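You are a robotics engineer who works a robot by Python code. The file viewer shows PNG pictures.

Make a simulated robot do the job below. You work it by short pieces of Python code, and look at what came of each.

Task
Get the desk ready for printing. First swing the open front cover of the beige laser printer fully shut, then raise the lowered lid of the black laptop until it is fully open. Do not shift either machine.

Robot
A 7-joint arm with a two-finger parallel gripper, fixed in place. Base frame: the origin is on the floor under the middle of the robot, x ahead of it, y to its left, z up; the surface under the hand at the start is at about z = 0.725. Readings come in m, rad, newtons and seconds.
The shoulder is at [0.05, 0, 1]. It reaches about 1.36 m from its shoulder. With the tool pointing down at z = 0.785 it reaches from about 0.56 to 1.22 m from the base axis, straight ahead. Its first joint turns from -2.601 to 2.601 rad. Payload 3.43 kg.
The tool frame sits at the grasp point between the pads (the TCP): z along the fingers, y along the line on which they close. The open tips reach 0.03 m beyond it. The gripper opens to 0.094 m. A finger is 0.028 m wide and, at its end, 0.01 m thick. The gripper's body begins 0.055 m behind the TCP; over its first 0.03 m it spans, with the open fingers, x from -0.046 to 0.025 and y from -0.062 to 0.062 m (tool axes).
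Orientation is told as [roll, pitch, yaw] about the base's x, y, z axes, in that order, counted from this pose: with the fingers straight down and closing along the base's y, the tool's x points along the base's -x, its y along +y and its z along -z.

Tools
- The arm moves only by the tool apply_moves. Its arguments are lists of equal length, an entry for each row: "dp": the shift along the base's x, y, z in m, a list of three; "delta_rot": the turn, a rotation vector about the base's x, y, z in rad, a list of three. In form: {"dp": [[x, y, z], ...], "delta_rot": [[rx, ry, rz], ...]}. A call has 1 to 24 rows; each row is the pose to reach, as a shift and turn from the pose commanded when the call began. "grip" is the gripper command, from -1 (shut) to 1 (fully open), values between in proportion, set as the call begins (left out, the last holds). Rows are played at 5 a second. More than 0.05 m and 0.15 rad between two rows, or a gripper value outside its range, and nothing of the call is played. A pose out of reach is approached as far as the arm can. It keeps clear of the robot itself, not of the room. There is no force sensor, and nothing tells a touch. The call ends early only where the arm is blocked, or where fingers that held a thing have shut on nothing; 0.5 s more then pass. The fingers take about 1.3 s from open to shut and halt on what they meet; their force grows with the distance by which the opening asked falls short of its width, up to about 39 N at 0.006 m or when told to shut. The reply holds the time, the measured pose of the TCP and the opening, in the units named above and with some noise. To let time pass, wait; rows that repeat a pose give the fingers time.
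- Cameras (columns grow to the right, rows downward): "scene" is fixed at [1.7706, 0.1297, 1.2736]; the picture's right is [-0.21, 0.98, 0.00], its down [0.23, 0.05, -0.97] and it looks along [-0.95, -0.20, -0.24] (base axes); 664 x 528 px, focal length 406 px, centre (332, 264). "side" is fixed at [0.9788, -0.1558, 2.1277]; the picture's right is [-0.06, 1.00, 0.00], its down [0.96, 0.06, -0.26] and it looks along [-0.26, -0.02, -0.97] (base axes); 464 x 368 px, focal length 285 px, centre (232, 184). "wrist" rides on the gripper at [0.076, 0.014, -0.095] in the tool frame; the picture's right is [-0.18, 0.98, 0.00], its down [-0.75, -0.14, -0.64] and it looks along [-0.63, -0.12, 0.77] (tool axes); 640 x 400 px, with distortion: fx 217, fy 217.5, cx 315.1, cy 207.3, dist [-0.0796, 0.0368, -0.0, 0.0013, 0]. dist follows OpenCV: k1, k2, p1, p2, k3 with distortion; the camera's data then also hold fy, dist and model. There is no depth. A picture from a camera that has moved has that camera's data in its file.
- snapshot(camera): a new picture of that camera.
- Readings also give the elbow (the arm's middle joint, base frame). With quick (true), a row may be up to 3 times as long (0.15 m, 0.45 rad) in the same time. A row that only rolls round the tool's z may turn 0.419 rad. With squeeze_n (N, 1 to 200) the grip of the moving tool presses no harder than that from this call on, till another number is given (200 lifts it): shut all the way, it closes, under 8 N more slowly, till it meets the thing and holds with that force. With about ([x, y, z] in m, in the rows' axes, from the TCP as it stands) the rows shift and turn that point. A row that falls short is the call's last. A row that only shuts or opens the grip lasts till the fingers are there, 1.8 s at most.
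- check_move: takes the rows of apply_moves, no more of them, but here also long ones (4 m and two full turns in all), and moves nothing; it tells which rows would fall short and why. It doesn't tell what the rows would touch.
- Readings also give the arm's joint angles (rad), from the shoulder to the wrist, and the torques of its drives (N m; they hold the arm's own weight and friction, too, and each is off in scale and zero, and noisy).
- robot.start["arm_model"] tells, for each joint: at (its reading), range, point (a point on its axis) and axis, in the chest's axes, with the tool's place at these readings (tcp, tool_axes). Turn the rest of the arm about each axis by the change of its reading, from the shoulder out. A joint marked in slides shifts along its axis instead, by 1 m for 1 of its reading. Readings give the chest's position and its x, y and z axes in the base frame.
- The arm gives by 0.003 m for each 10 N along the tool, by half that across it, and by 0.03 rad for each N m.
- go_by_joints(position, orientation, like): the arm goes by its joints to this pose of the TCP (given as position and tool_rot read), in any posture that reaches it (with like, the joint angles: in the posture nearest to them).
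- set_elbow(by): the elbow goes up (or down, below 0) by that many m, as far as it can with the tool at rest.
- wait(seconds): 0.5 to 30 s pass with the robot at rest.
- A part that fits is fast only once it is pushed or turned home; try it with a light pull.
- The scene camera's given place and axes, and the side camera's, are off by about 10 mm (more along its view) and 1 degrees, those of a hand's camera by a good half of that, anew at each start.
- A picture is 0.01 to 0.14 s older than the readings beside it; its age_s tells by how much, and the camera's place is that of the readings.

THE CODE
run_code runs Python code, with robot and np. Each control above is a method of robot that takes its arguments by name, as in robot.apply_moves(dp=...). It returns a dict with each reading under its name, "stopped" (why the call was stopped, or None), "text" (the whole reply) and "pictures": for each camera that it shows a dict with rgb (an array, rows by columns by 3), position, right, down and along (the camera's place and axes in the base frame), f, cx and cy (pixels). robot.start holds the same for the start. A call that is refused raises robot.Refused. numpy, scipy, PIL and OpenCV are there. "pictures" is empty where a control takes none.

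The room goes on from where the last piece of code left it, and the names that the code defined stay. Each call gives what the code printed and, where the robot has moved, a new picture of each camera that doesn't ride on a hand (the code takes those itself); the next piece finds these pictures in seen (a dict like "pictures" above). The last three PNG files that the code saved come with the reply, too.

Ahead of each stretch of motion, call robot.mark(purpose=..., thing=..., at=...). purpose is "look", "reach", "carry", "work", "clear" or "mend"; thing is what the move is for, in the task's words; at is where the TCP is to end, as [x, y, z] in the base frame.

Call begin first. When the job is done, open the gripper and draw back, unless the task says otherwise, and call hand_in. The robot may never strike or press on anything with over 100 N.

Request:
begin()

```text
The code runs in /workdir/runs/start0.
time_s: 0.0
position: [0.9295, -0.3363, 1.1112]
tool_rot: [0.0, 0.0, -0.002]
opening: 0.0941
joint angles: [0.365, 1.89, 0.271, 0.22, 0.0, -1.89, -0.363]
joint torques: [0.0, 24.91, 15.21, 5.71, 0.14, 0.14, 0.14]
elbow: [0.8391, -0.3048, 1.2799]
chest position: [-0.0012, 0.0002, 0.9996]
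chest axes: [[1.0, 0.0, 0.0], [0.0, 1.0, 0.0], [0.0, 0.0, 1.0]]
at 0 s; pictures: scene, side
```

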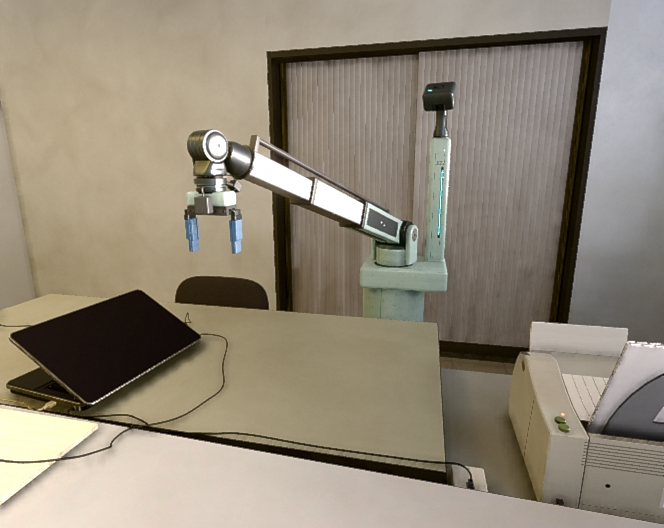

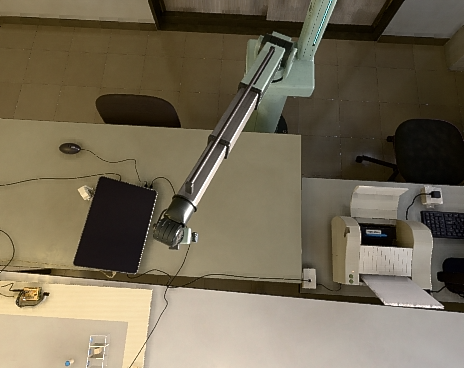

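```python
from PIL import Image
import cv2, json
s=robot.start
for k,v in s.items():
    if k!='pictures': print(k, v)
for c,p in s['pictures'].items():
    print(c,{k:v for k,v in p.items() if k!='rgb'})
def crop(img,box,sc,name):
    im=Image.fromarray(np.asarray(img).astype(np.uint8)).crop(box)
    im=im.resize((int(im.width*sc),int(im.height*sc)),Image.BICUBIC); im.save(name); return im
crop(s['pictures']['side']['rgb'],(310,160,464,320),6,'a.png')
crop(s['pictures']['scene']['rgb'],(480,300,664,528),5,'b.png')
w=robot.snapshot(camera='wrist')
print(w['text'])
print({k:v for k,v in w['pictures']['wrist'].items() if k!='rgb'})
crop(w['pictures']['wrist']['rgb'],(0,0,640,400),2,'c.png')
```

```text
stopped None
text time_s: 0.0
position: [0.9295, -0.3363, 1.1112]
tool_rot: [0.0, 0.0, -0.002]
opening: 0.0941
joint angles: [0.365, 1.89, 0.271, 0.22, 0.0, -1.89, -0.363]
joint torques: [0.0, 24.91, 15.21, 5.71, 0.14, 0.14, 0.14]
elbow: [0.8391, -0.3048, 1.2799]
chest position: [-0.0012, 0.0002, 0.9996]
chest axes: [[1.0, 0.0, 0.0], [0.0, 1.0, 0.0], [0.0, 0.0, 1.0]]
time_s 0.0
position [0.9295, -0.3363, 1.1112]
tool_rot [0.0, 0.0, -0.002]
opening 0.0941
joint angles [0.365, 1.89, 0.271, 0.22, 0.0, -1.89, -0.363]
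joint torques [0.0, 24.91, 15.21, 5.71, 0.14, 0.14, 0.14]
elbow [0.8391, -0.3048, 1.2799]
chest position [-0.0012, 0.0002, 0.9996]
chest axes [[1.0, 0.0, 0.0], [0.0, 1.0, 0.0], [0.0, 0.0, 1.0]]
arm_model {'at': [0.36425, 1.88967, 0.2707, 0.21974, 0.00017, -1.88949, -0.36303], 'range': [[-2.56563, 2.56563], [0.66323, 2.40855], [0.0, 0.33161], [0.0, 0.33161], [-2.86234, 2.86234], [-2.00713, 2.00713], [-3.00197, 3.00197]], 'point': [[0.05, 0.0, -0.13], [0.05, 0.0, 0.0], [0.6273, -0.2201, 0.204], [0.8401, -0.3012, 0.2791], [0.8401, -0.3012, 0.2791], [0.9288, -0.3351, 0.3105], [0.9288, -0.335, 0.2455]], 'axis': [[0.0, 0.0, -1.0], [-0.3563, -0.9344, 0.0], [0.8873, -0.3383, 0.3135], [0.8873, -0.3383, 0.3135], [0.8873, -0.3383, 0.3135], [-0.3562, -0.9344, -0.0002], [0.0002, 0.0002, -1.0]], 'slides': [False, False, True, True, False, False, False], 'tcp': [0.9288, -0.335, 0.1105], 'tool_axes': [[-1.0, 0.0011, -0.0002], [0.0011, 1.0, 0.0002], [0.0002, 0.0002, -1.0]]}
scene {'position': array([1.7706, 0.1297, 1.2736]), 'right': array([-0.2086,  0.978 ,  0.    ]), 'down': array([ 0.2336,  0.0498, -0.9711]), 'along': array([-0.9497, -0.2025, -0.2388]), 'f': 406.4, 'cx': 332.0, 'cy': 264.0, 'age_s': 0.101}
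wrist {'position': array([ 0.853 , -0.3213,  1.2051]), 'right': array([1.834e-01, 9.830e-01, 4.000e-04]), 'down': array([ 0.754 , -0.141 ,  0.6415]), 'along': array([ 0.6307, -0.1174, -0.7671]), 'f': 217.0, 'cx': 315.1, 'cy': 207.3, 'fy': 217.5, 'dist': array([-0.0796,  0.0368, -0.    ,  0.0013,  0.    ]), 'model': 'radial', 'age_s': 0.038}
side {'position': array([ 0.9788, -0.1558,  2.1277]), 'right': array([-0.0593,  0.9982,  0.    ]), 'down': array([ 0.9648,  0.0574, -0.2565]), 'along': array([-0.256 , -0.0152, -0.9665]), 'f': 285.4, 'cx': 232.0, 'cy': 184.0, 'age_s': 0.083}
taken
{'position': array([ 0.853 , -0.3213,  1.2051]), 'right': array([1.834e-01, 9.830e-01, 4.000e-04]), 'down': array([ 0.754 , -0.141 ,  0.6415]), 'along': array([ 0.6307, -0.1174, -0.7671]), 'f': 217.0, 'cx': 315.1, 'cy': 207.3, 'fy': 217.5, 'dist': array([-0.0796,  0.0368, -0.    ,  0.0013,  0.    ]), 'model': 'radial', 'age_s': 0.038}
at 0 s; pictures: a.png, b.png, c.png
```

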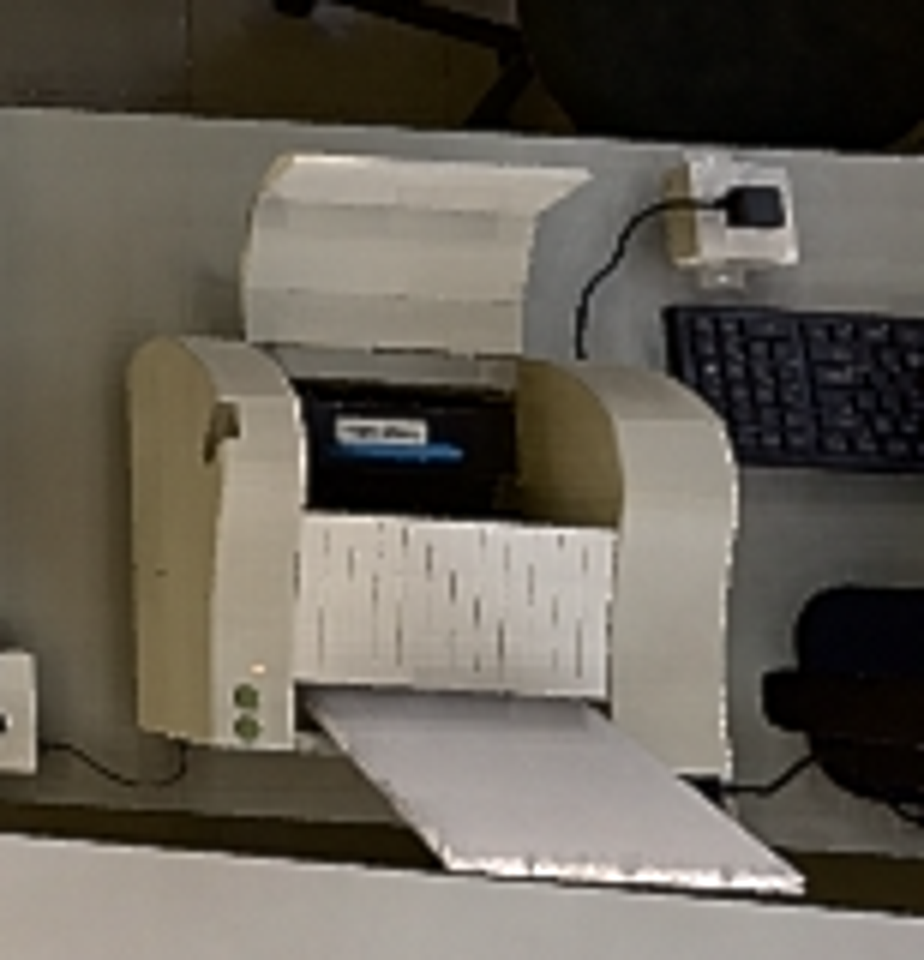

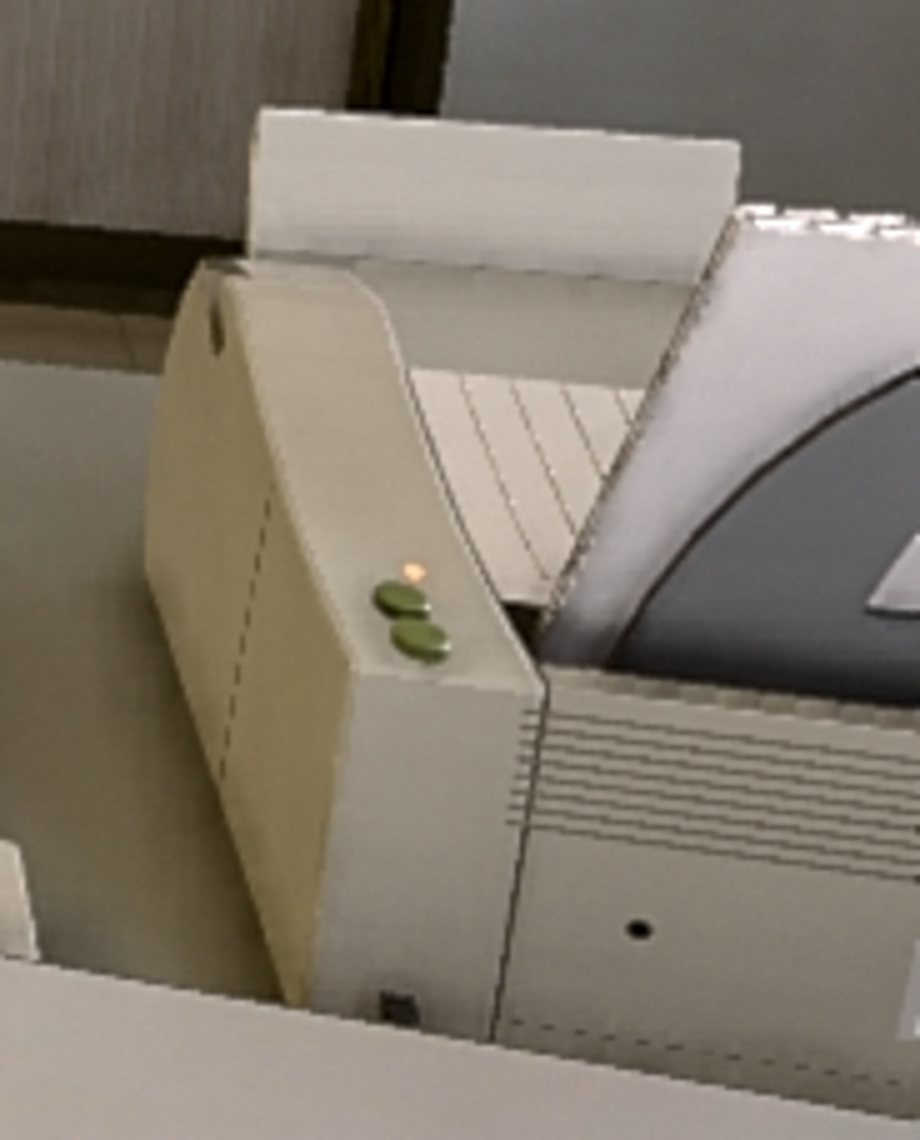

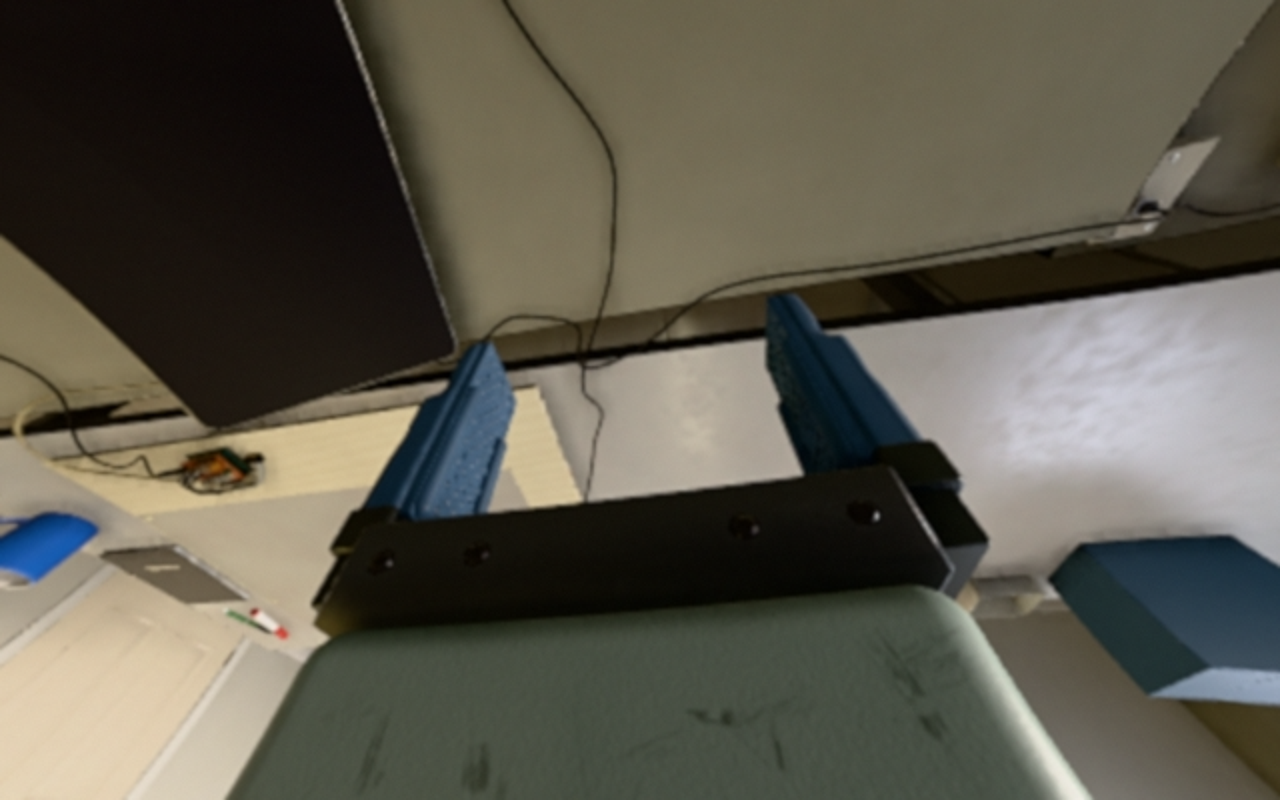

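```python
from scipy.spatial.transform import Rotation as Rot
def ray(p,u,v):
    if 'dist' in p and p.get('dist') is not None:
        K=np.array([[p['f'],0,p['cx']],[0,p.get('fy',p['f']),p['cy']],[0,0,1.]])
        xy=cv2.undistortPointsIter(np.array([[[u,v]]],float),K,np.array(p['dist'],float),None,None,(cv2.TERM_CRITERIA_COUNT|cv2.TERM_CRITERIA_EPS,100,1e-9))[0,0]
    else:
        xy=((u-p['cx'])/p['f'],(v-p['cy'])/p['f'])
    d=np.array(p['right'])*xy[0]+np.array(p['down'])*xy[1]+np.array(p['along'])
    return np.array(p['position'],float),d/np.linalg.norm(d)
def proj(p,X):
    X=np.atleast_2d(np.array(X,float))-np.array(p['position'])
    c=np.stack([X@p['right'],X@p['down'],X@p['along']],1)
    x=c[:,0]/c[:,2];y=c[:,1]/c[:,2]
    if 'dist' in p and p.get('dist') is not None:
        k1,k2,p1,p2,k3=p['dist'];r2=x*x+y*y
        f=1+k1*r2+k2*r2**2+k3*r2**3
        x,y=x*f+2*p1*x*y+p2*(r2+2*x*x),y*f+p1*(r2+2*y*y)+2*p2*x*y
    return np.stack([p['f']*x+p['cx'],p.get('fy',p['f'])*y+p['cy']],1)
def tri(*obs):
    A=np.zeros((3,3));b=np.zeros(3);R=[]
    for p,u,v in obs:
        o,d=ray(p,u,v);M=np.eye(3)-np.outer(d,d);A+=M;b+=M@o;R.append((o,d))
    X=np.linalg.solve(A,b)
    return X.round(4),[round(float(np.linalg.norm(np.cross(X-o,d))),4) for o,d in R]
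def onz(p,u,v,z):
    o,d=ray(p,u,v);return (o+d*(z-o[2])/d[2]).round(4)
def avg(cam,n=8):
    ims=[]
    for i in range(n):
        p=robot.snapshot(camera=cam)['pictures'][cam];ims.append(np.array(p['rgb'],float))
    p=dict(p);p['rgb']=np.mean(ims,0);return p
sc0=avg('scene');sd0=avg('side');wr0=avg('wrist')
def gcrop(img,box,sc,name,gamma=1.0,step=10):
    a=np.asarray(img,float)/255
    a=(np.clip(a,0,1)**gamma*255).astype(np.uint8)
    im=Image.fromarray(a).crop(box)
    im=np.array(im.resize((int(im.width*sc),int(im.height*sc)),Image.BICUBIC))
    for u in range((box[0]//step+1)*step,box[2],step):
        x=int((u-box[0]+.5)*sc);cv2.line(im,(x,0),(x,8),(255,255,0),1);cv2.putText(im,str(u),(x-12,20),0,0.35,(255,255,0),1)
    for v in range((box[1]//step+1)*step,box[3],step):
        y=int((v-box[1]+.5)*sc);cv2.line(im,(0,y),(8,y),(255,255,0),1);cv2.putText(im,str(v),(10,y+4),0,0.35,(255,255,0),1)
    if name: Image.fromarray(im).save(name)
    return im
gcrop(sd0['rgb'],(50,155,190,295),7,'a.png',0.6)
gcrop(sc0['rgb'],(0,275,220,425),6,'b.png',0.6)
print(robot.snapshot(camera='scene').keys())
```

```text
dict_keys(['stopped', 'text', 'taken', 'pictures'])
at 0 s; pictures: a.png, b.png
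```

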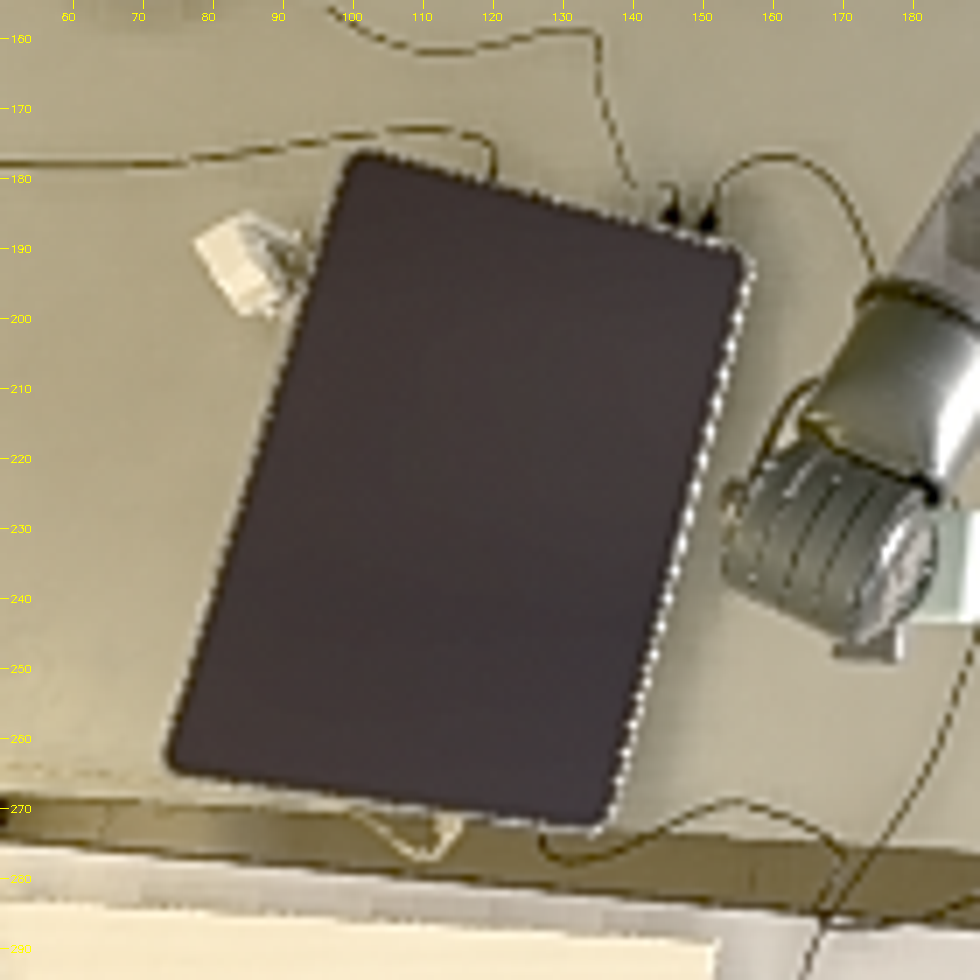

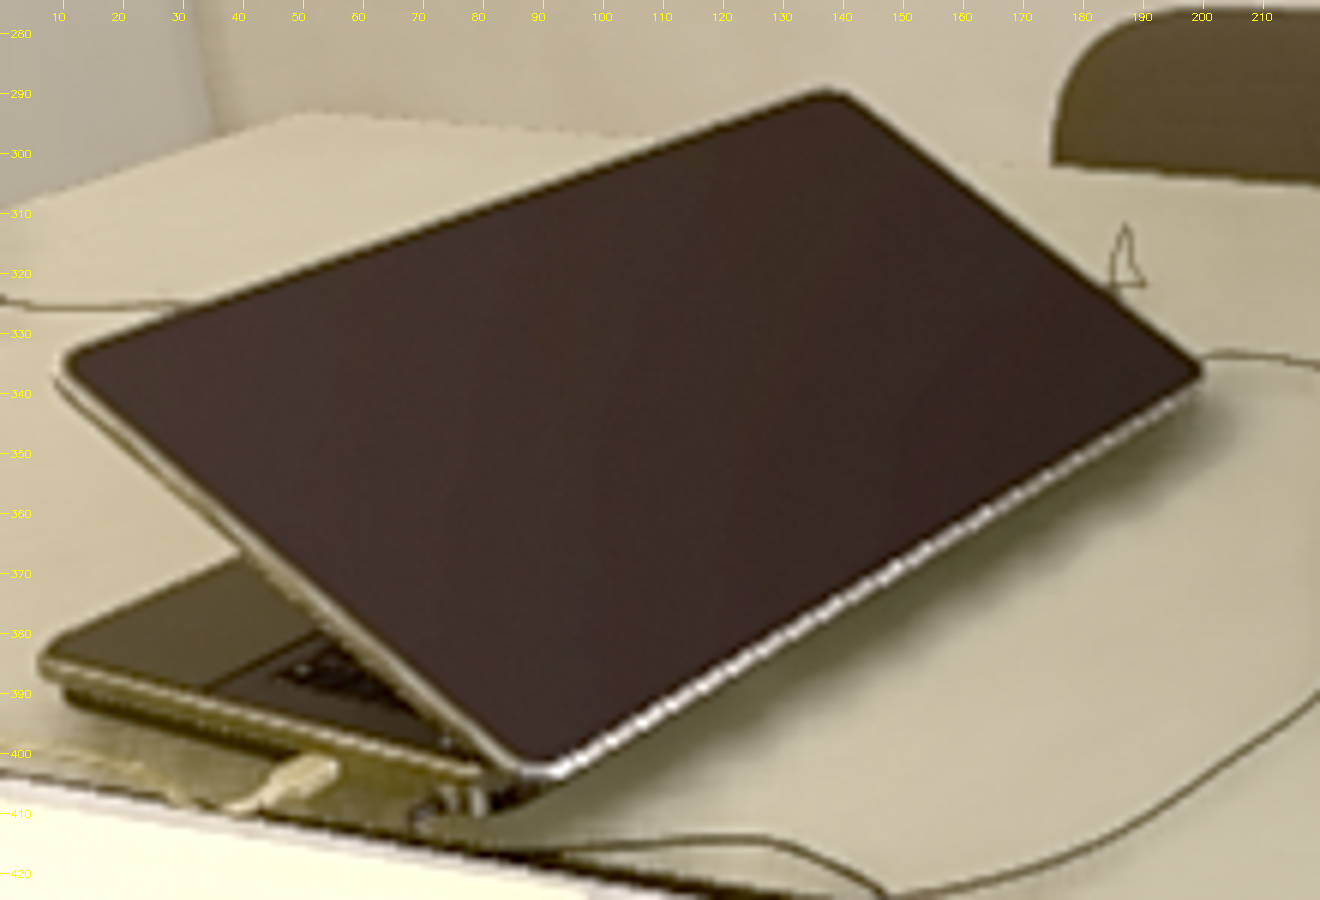

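```python
print('lid free near',tri((sd0,99.7,174.7),(sc0,138,287.7)))
print('lid free far',tri((sd0,72.5,264.7),(sc0,7.5,334.3)))
print('lid free far w',tri((sd0,72.5,264.7),(sc0,7.5,334.3),(wr0,105,216)))
print('hinge near',tri((sd0,157.3,190.5),(sc0,202,336.5)))
print('hinge far',tri((sd0,136.5,273),(sc0,89,403.5)))
print('hinge far w',tri((sd0,136.5,273),(sc0,89,403.5),(wr0,229,177)))
# printer
f=lambda x,y:(310+x/6-.5,160+y/6-.5)
g=lambda x,y:(480+x/5-.5,300+y/5-.5)
print('cover tip R',tri((sd0,*f(285,155)),(sc0,*g(260,108))))
print('cover tip L',tri((sd0,*f(594,170)),(sc0,*g(740,143))))
print('button1',tri((sd0,*f(246,695)),(sc0,*g(402,598))))
print('button2',tri((sd0,*f(247,727)),(sc0,*g(420,637))))
print('led',tri((sd0,*f(259,667)),(sc0,*g(414,571))))
print('back corner',tri((sd0,*f(215,745)),(sc0,*g(355,672))))
print('back corner2',tri((sd0,*f(294,750)),(sc0,*g(543,693))))
print('paper corner',tri((sd0,*f(447,865)),(sc0,*g(738,210))))
print('crease1 R',tri((sd0,*f(257,197)),(sc0,*g(252,255))))
print('table corner',tri((sd0,301.5,135),(sc0,438,322.5)))
gcrop(sd0['rgb'],(322,175,442,295),9,'a.png',1)
gcrop(sc0['rgb'],(495,310,645,440),7,'b.png',1)
```

```text
lid free near (array([ 0.6363, -0.7797,  0.8732]), [0.0046, 0.0046])
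lid free far (array([ 1.0396, -0.8287,  0.8732]), [0.0007, 0.0007])
lid free far w (array([ 1.05  , -0.8167,  0.8814]), [0.0129, 0.0025, 0.0122])
hinge near (array([ 0.6619, -0.5453,  0.7301]), [0.0066, 0.0066])
hinge far (array([ 1.0656, -0.5983,  0.7321]), [0.0008, 0.0008])
hinge far w (array([ 1.0783, -0.586 ,  0.7484]), [0.0156, 0.0057, 0.0136])
cover tip R (array([0.6096, 0.4317, 0.8387]), [0.0232, 0.0232])
cover tip L (array([0.6093, 0.6714, 0.8377]), [0.0223, 0.0223])
button1 (array([1.0167, 0.3934, 0.7981]), [0.0184, 0.0184])
button2 (array([1.0394, 0.3932, 0.7972]), [0.0181, 0.0181])
led (array([0.9962, 0.404 , 0.7976]), [0.0182, 0.0182])
back corner (array([1.0533, 0.3701, 0.7891]), [0.0163, 0.0163])
back corner2 (array([1.0544, 0.4298, 0.7902]), [0.018, 0.018])
paper corner (array([1.1075, 0.4341, 1.    ]), [0.0207, 0.0207])
crease1 R (array([0.6232, 0.4375, 0.7573]), [0.0187, 0.0187])
table corner (array([0.2983, 0.2022, 0.6944]), [0.0188, 0.0188])
at 0 s; pictures: a.png, b.png
```

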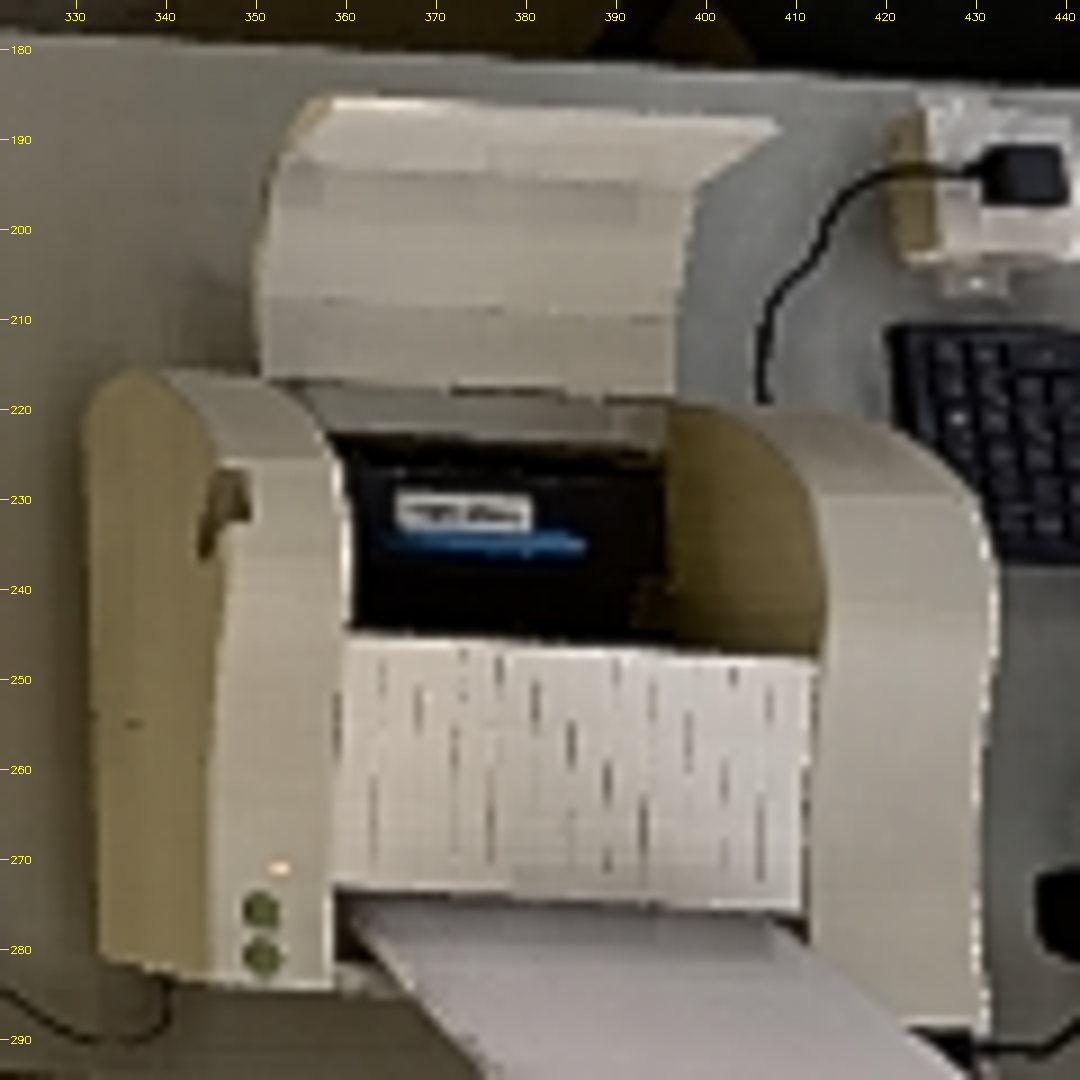

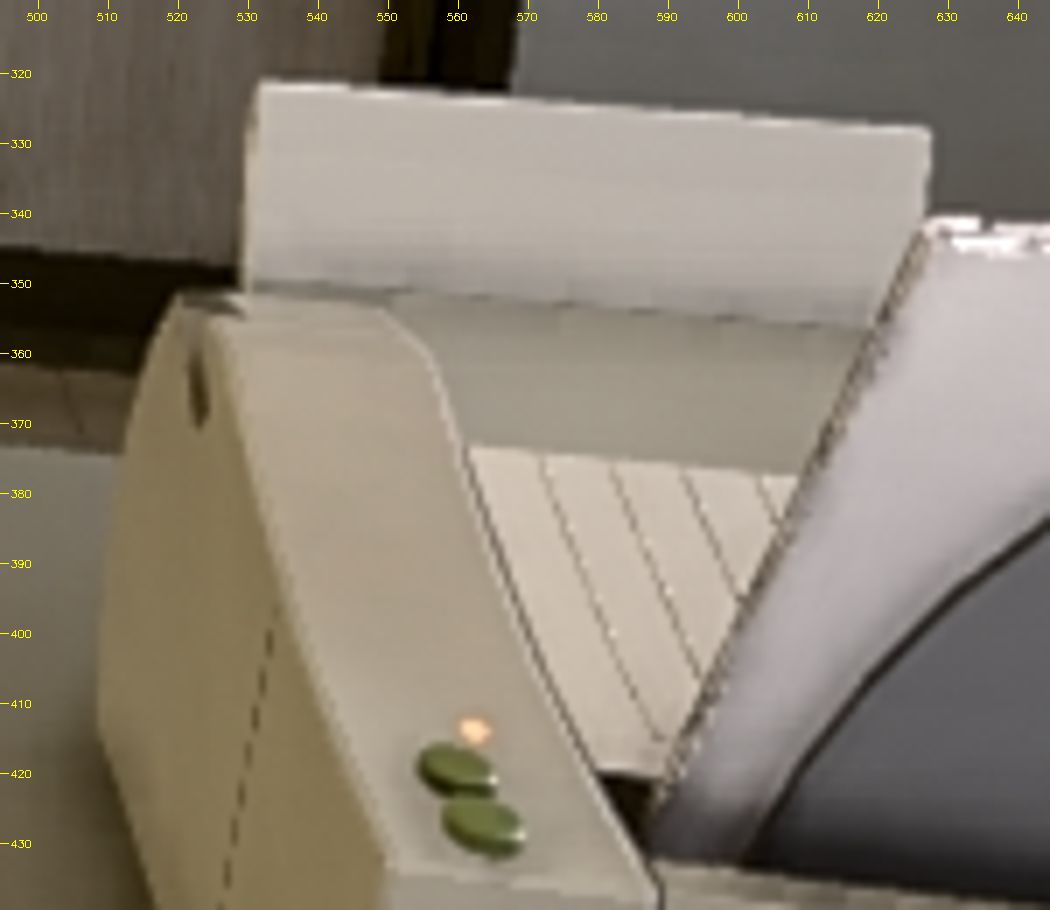

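```python
gcrop(sc0['rgb'],(165,120,285,265),8,'a.png',0.8)
gcrop(sc0['rgb'],(0,380,520,528),3.5,'b.png',0.8,20)
gcrop(sd0['rgb'],(0,240,350,368),5,'c.png',0.8,20)
P0=np.array(s['position'])
print(proj(sc0,[P0+[0,0.052,-0.03],P0+[0,-0.052,-0.03],P0+[0,0,0.2]]))
print(proj(sd0,[P0+[0,0.052,-0.03],P0+[0,-0.052,-0.03],P0+[0,0,0.2]]))
print(proj(wr0,[P0+[0,0.052,-0.03],P0+[0,-0.052,-0.03]]))
```

```text
[[231.58372283 250.757029  ]
 [190.28250575 248.83425429]
 [203.16666635 146.24085858]]
[[197.1335708  243.38415404]
 [168.35472576 241.63483186]
 [169.12010324 237.74698069]]
[[392.88148082 165.49316501]
 [241.41834986 189.7060114 ]]
at 0 s; pictures: a.png, b.png, c.png
```

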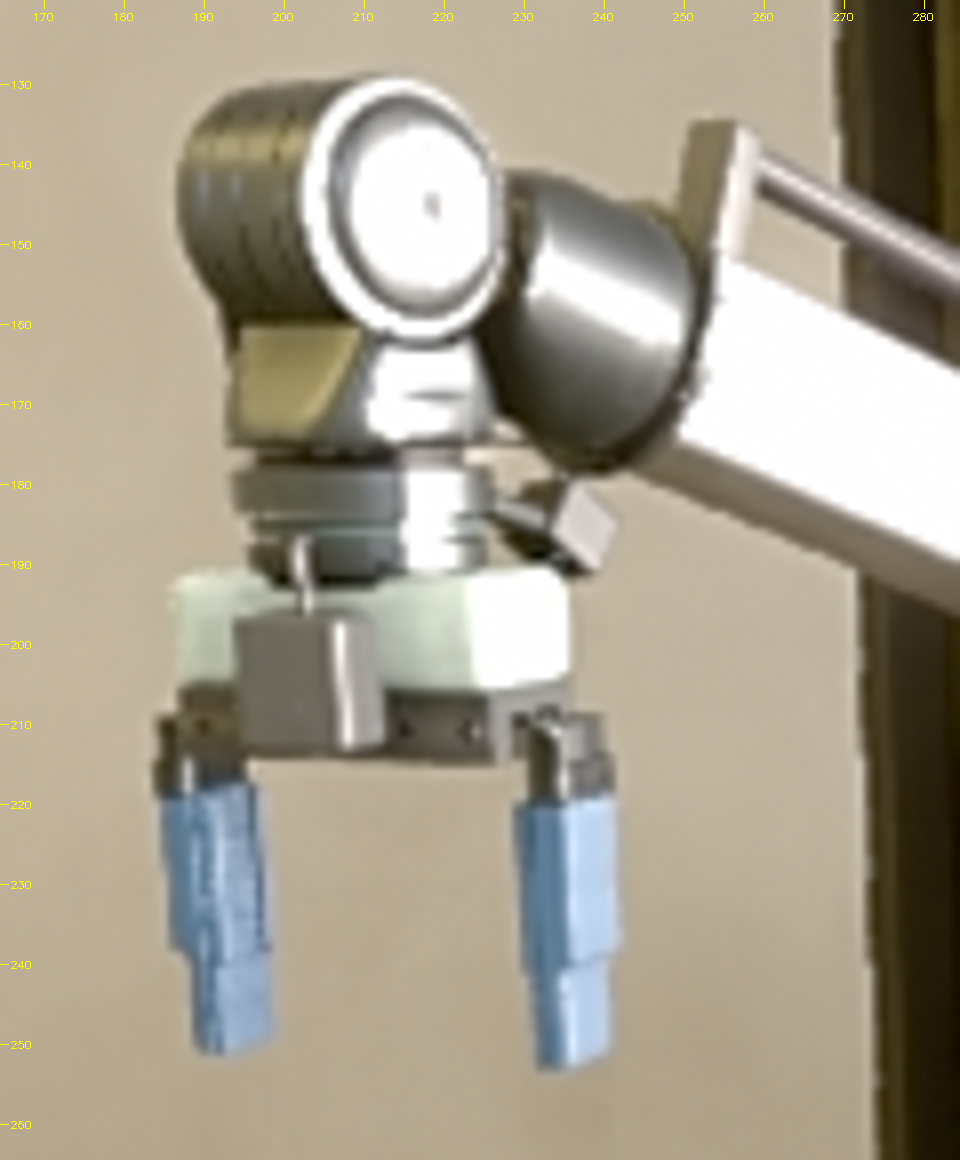

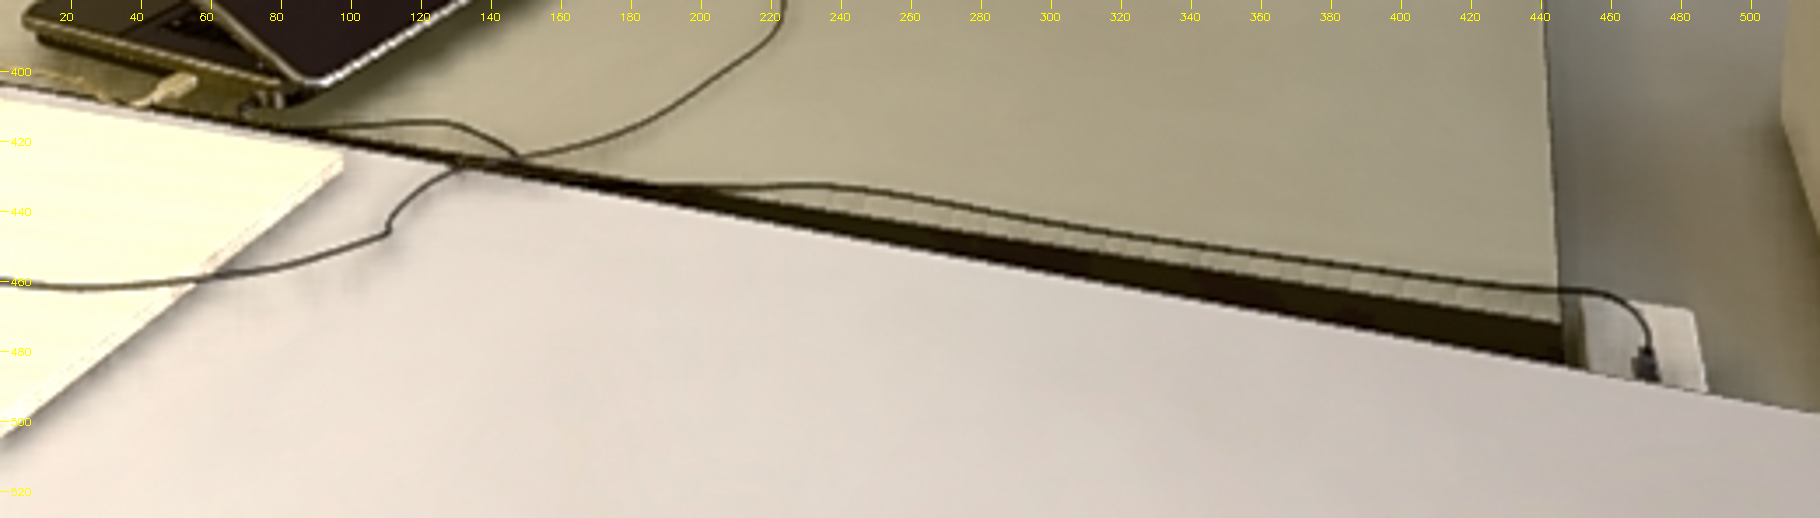

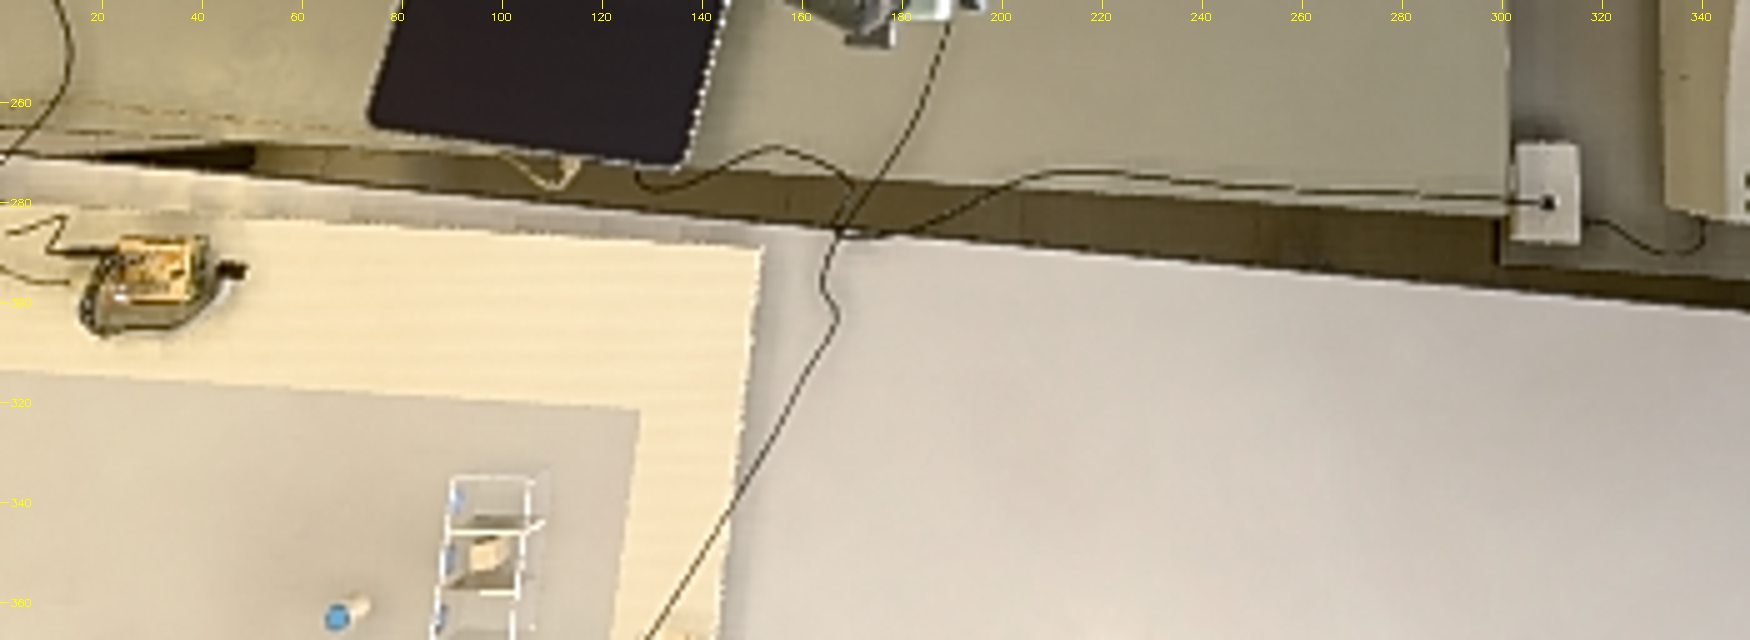

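```python
gcrop(wr0['rgb'],(80,120,360,260),6,'a.png',0.7,20)
gcrop(wr0['rgb'],(480,40,640,160),8,'b.png',0.7,20)
gcrop(sd0['rgb'],(140,180,220,260),12,'c.png',0.8,10)
for sy in (1,-1):
    print(proj(wr0,[P0+[-0.014,sy*0.047,-0.03],P0+[-0.014,sy*0.057,-0.03],P0+[0.014,sy*0.047,-0.03]]))
```

```text
[[385.41685118 146.73111042]
 [401.98028777 144.09941835]
 [384.78959127 184.38318625]]
[[240.22014415 171.4986241 ]
 [226.39979157 174.02429254]
 [255.0857442  203.90776772]]
at 0 s; pictures: a.png, b.png, c.png
```

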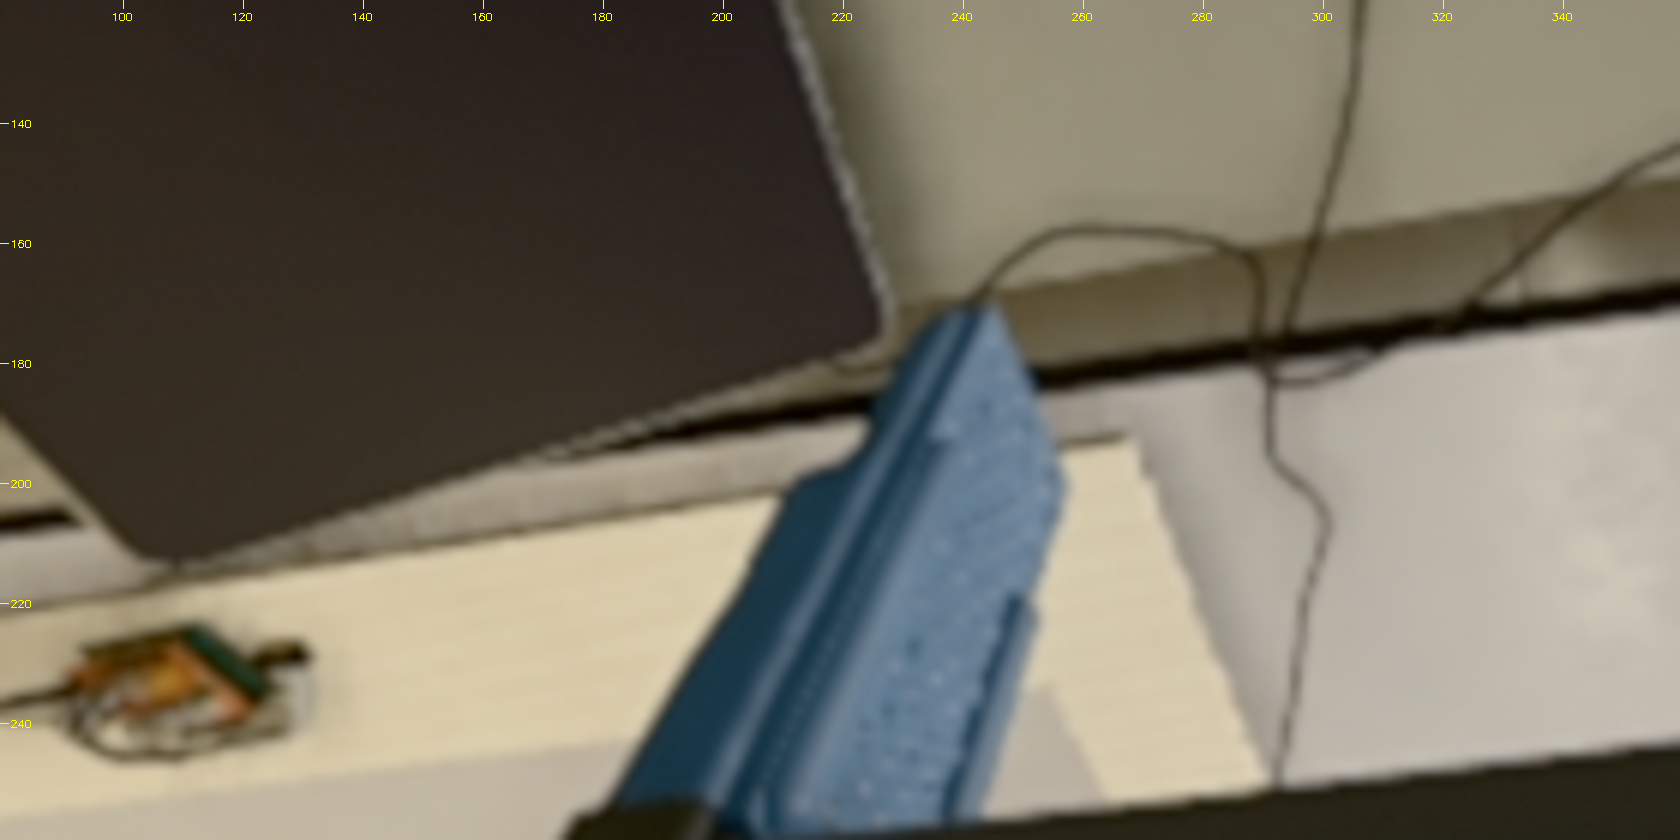

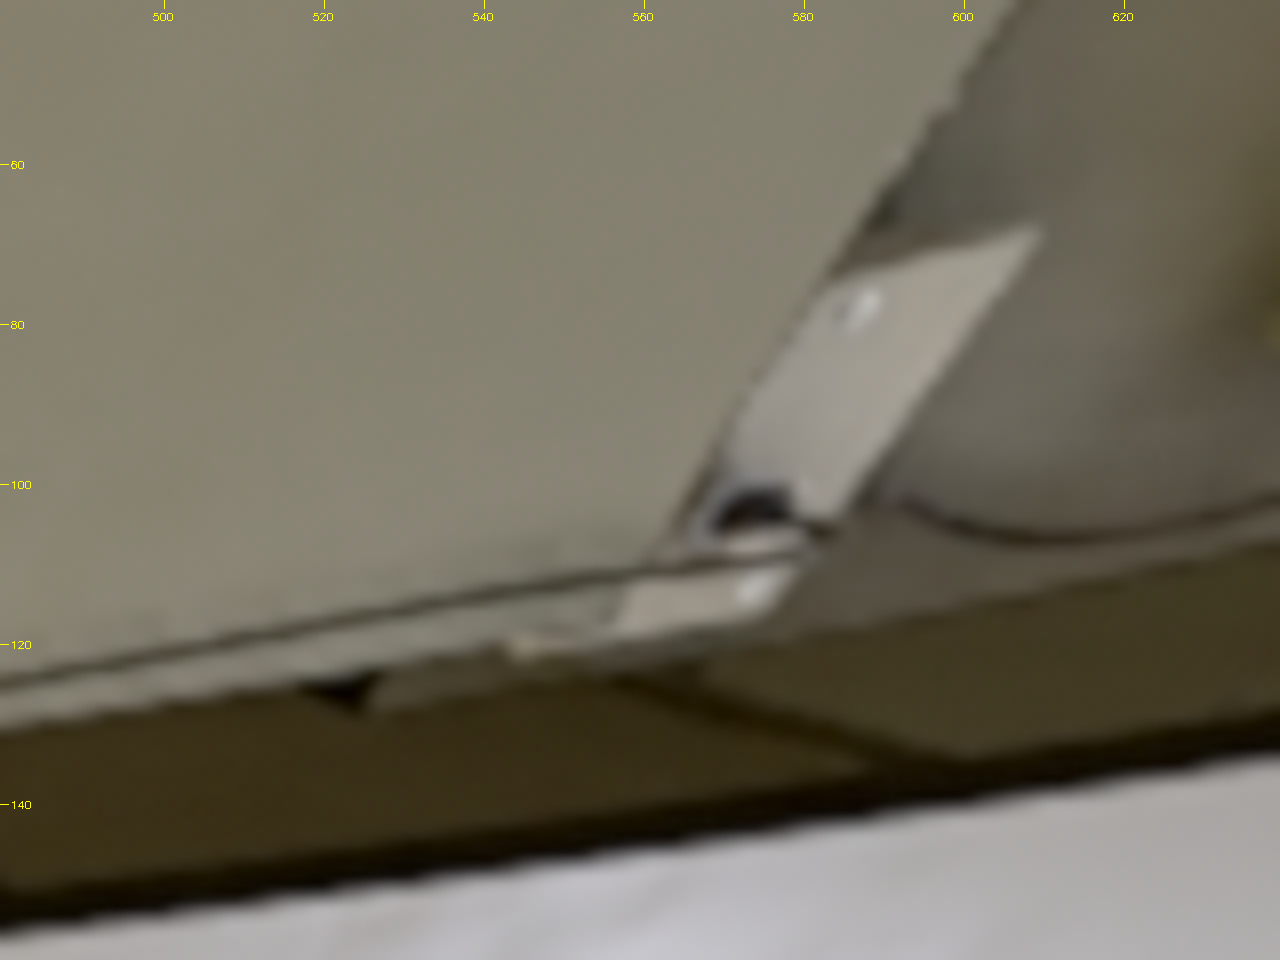

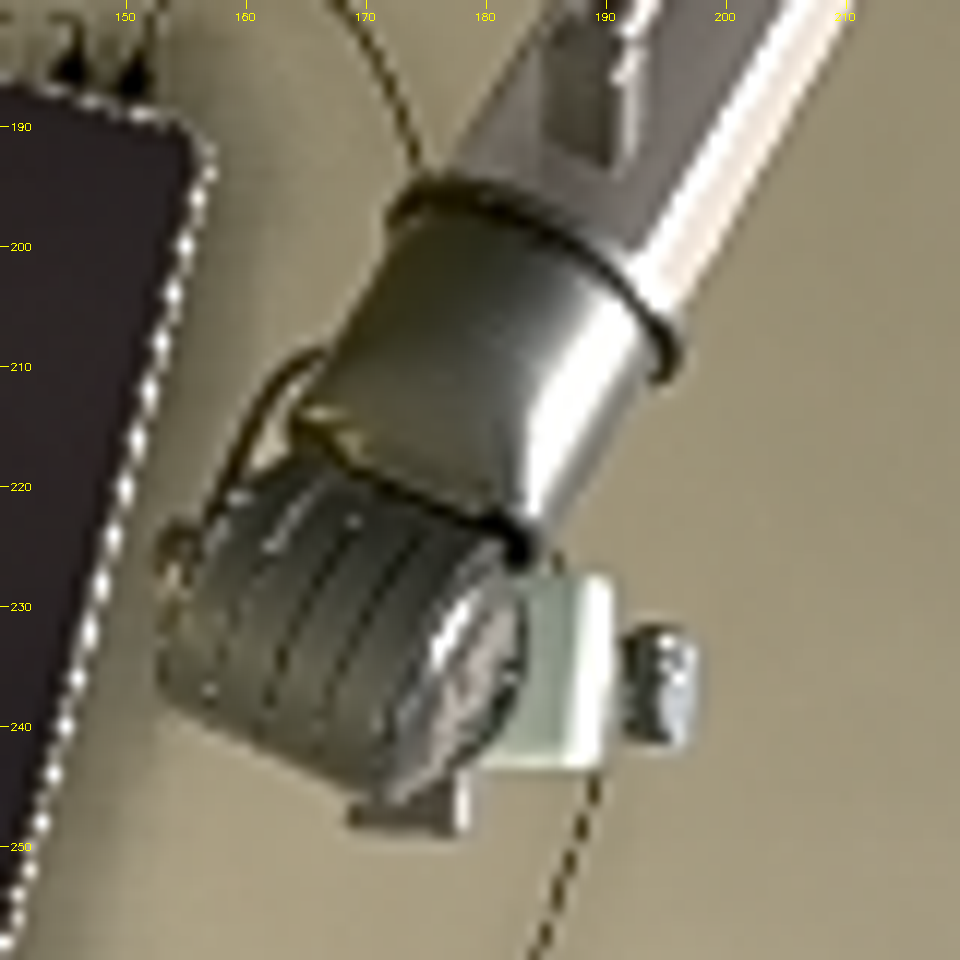

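```python
from scipy.optimize import least_squares
views={'sc':(sc0,0),'sd':(sd0,1),'w0':(wr0,2)}
def corr(p,x):
    B=np.stack([p['right'],p['down'],p['along']],1)
    u,_,vt=np.linalg.svd(B);B=u@vt
    q=dict(p);q['position']=np.array(p['position'])+B@x[:3]
    B2=B@Rot.from_rotvec(x[3:6]).as_matrix()
    q['right'],q['down'],q['along']=B2[:,0],B2[:,1],B2[:,2];return q
pts={
'lfn':{'sd':(99.7,174.7),'sc':(138,287.7)},
'lff':{'sd':(72.5,264.7),'sc':(7.5,334.3),'w0':(105,216)},
'lhn':{'sd':(157.3,190.5),'sc':(202,336.5)},
'lhf':{'sd':(136.5,273),'sc':(89,403.5),'w0':(229,176.5)},
'cvR':{'sd':(357.6,185.3),'sc':(531.5,321.1)},
'cvL':{'sd':(408.7,187.8),'sc':(627.5,328)},
'b1':{'sd':(350.6,275.5),'sc':(559.8,419)},
'b2':{'sd':(350.8,280.8),'sc':(563.5,427.2)},
'led':{'sd':(352.8,270.8),'sc':(562.3,413.8)},
'pbc':{'sd':(358.6,284.5),'sc':(588.3,438)},
'tc1':{'sd':(301.5,135),'sc':(438,322.5)},
'tc2':{'sd':(301.3,282.9),'sc':(445.7,472)},
'board':{'sd':(152.2,289),'sc':(98,424),'w0':(268.3,192)},
'kink':{'sd':(167.2,303),'sc':(110.7,445.6),'w0':(301,206)},
'sock':{'sd':(315.3,268.5),'sc':(483.5,468),'w0':(610,67.3)},
'sock2':{'sd':(315.5,288.3),'w0':(575,117)},
'board2':{'sd':(127.7,321.4),'w0':(254.2,233)},
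}
known=[('sc',P0+[0,0.052,-0.03],(236,252.2),1),('sc',P0+[0,-0.052,-0.03],(193.7,250.3),1),
('sc',P0+[0,0,0.2],(207,145.3),1.5),('sd',P0+[0,0,0.2],(168.2,231.5),1.5),
('sd',P0+[0,0.056,0.07],(194.7,236.7),1.5),
('w0',P0+[-0.014,-0.047,-0.03],(244.5,169.5),4),('w0',P0+[-0.014,0.047,-0.03],(384,147.5),4)]
zc={'tc1':(0.725,0.005),'tc2':(0.725,0.005)}
samez=[('tc1','tc2'),('cvR','cvL'),('lfn','lff'),('lhn','lhf')]
def ba(verbose=True):
    global CX,PT,V
    names=list(pts)
    x0=np.concatenate([np.zeros(18)]+[tri(*[(views[k][0],*uv) for k,uv in pts[n].items()])[0] for n in names])
    def res(x,show=False):
        C={k:corr(p,x[6*i:6*i+6]) for k,(p,i) in views.items()}
        X={n:x[18+3*j:21+3*j] for j,n in enumerate(names)}
        r=[]
        for i,(a,b) in enumerate([(0.008,0.012),(0.008,0.012),(0.004,0.007)]):
            r+=list(x[6*i:6*i+3]/np.array([a,a,1.6*a]))+list(x[6*i+3:6*i+6]/b)
        for n in names:
            e={k:(proj(C[k],X[n])[0]-uv) for k,uv in pts[n].items()}
            for k in e: r+=list(e[k]/(0.6 if k in('sc','sd') else 1.0))
            if show: print(n,X[n].round(4),{k:v.round(1).tolist() for k,v in e.items()})
        for k,Xk,uv,sg in known:
            e=proj(C[k],Xk)[0]-uv;r+=list(e/sg)
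            if show: print('known',k,e.round(1))
        for n,(z,sg) in zc.items(): r.append((X[n][2]-z)/sg)
        for a,b in samez: r.append((X[a][2]-X[b][2])/0.001)
        if show: return C,X
        return np.array(r)
    o=least_squares(res,x0,loss='soft_l1',f_scale=2)
    CX=o.x[:18].reshape(3,6);print(CX.round(4),o.cost)
    V,PT=res(o.x,True)
ba()
```

```text
[[-0.0046  0.0035  0.0205  0.0068 -0.0106  0.0026]
 [-0.0016  0.0058 -0.0053 -0.0134  0.0082  0.0045]
 [-0.0014  0.0025 -0.0103  0.0007  0.0032  0.    ]] 9.131944118001304
lfn [ 0.6642 -0.7636  0.89  ] {'sd': [-0.2, 0.1], 'sc': [0.2, 0.0]}
lff [ 1.0569 -0.8106  0.89  ] {'sd': [0.1, -0.0], 'sc': [-0.0, 0.0], 'w0': [-0.1, 0.1]}
lhn [ 0.6952 -0.5311  0.7571] {'sd': [0.1, 0.3], 'sc': [-0.0, -0.5]}
lhf [ 1.0859 -0.5822  0.7574] {'sd': [-0.2, 0.0], 'sc': [0.1, 0.3], 'w0': [-0.2, -0.3]}
cvR [0.6416 0.4157 0.8618] {'sd': [0.9, 0.0], 'sc': [-0.4, 0.2]}
cvL [0.6405 0.6443 0.8618] {'sd': [-0.4, -0.1], 'sc': [0.2, -0.1]}
b1 [1.0419 0.3748 0.8275] {'sd': [0.2, 0.0], 'sc': [-0.1, 0.0]}
b2 [1.0641 0.3746 0.8263] {'sd': [0.0, 0.0], 'sc': [-0.0, 0.0]}
led [1.0217 0.3851 0.8263] {'sd': [-0.0, -0.0], 'sc': [0.0, -0.0]}
pbc [1.078  0.4092 0.8205] {'sd': [-0.2, -0.0], 'sc': [0.1, -0.0]}
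tc1 [0.3438 0.1901 0.7243] {'sd': [0.2, 0.0], 'sc': [-0.1, 0.0]}
tc2 [1.092  0.1829 0.7243] {'sd': [-0.1, 0.1], 'sc': [0.0, -0.0]}
board [ 1.1499 -0.5005  0.7619] {'sd': [-0.1, -0.1], 'sc': [0.2, 0.1], 'w0': [-0.5, 0.8]}
kink [ 1.2047 -0.4242  0.7656] {'sd': [0.3, -0.1], 'sc': [-0.2, -0.1], 'w0': [0.2, -0.3]}
sock [1.0241 0.2592 0.6903] {'sd': [-0.1, -0.0], 'sc': [-0.1, 0.1], 'w0': [0.2, 0.1]}
sock2 [1.1155 0.2583 0.6927] {'sd': [-0.1, 0.1], 'w0': [0.0, -0.1]}
board2 [ 1.2913 -0.5931  0.7563] {'sd': [0.0, 0.0], 'w0': [-0.1, 0.0]}
known sc [-0.1 -0.3]
known sc [ 0.3 -0.2]
known sc [-0.   0.2]
known sd [-0.2  0.3]
known sd [-1.3 -0.8]
known w0 [2.  0.9]
known w0 [-2.2  0. ]
at 0 s; pictures: none, as the robot has not moved
```

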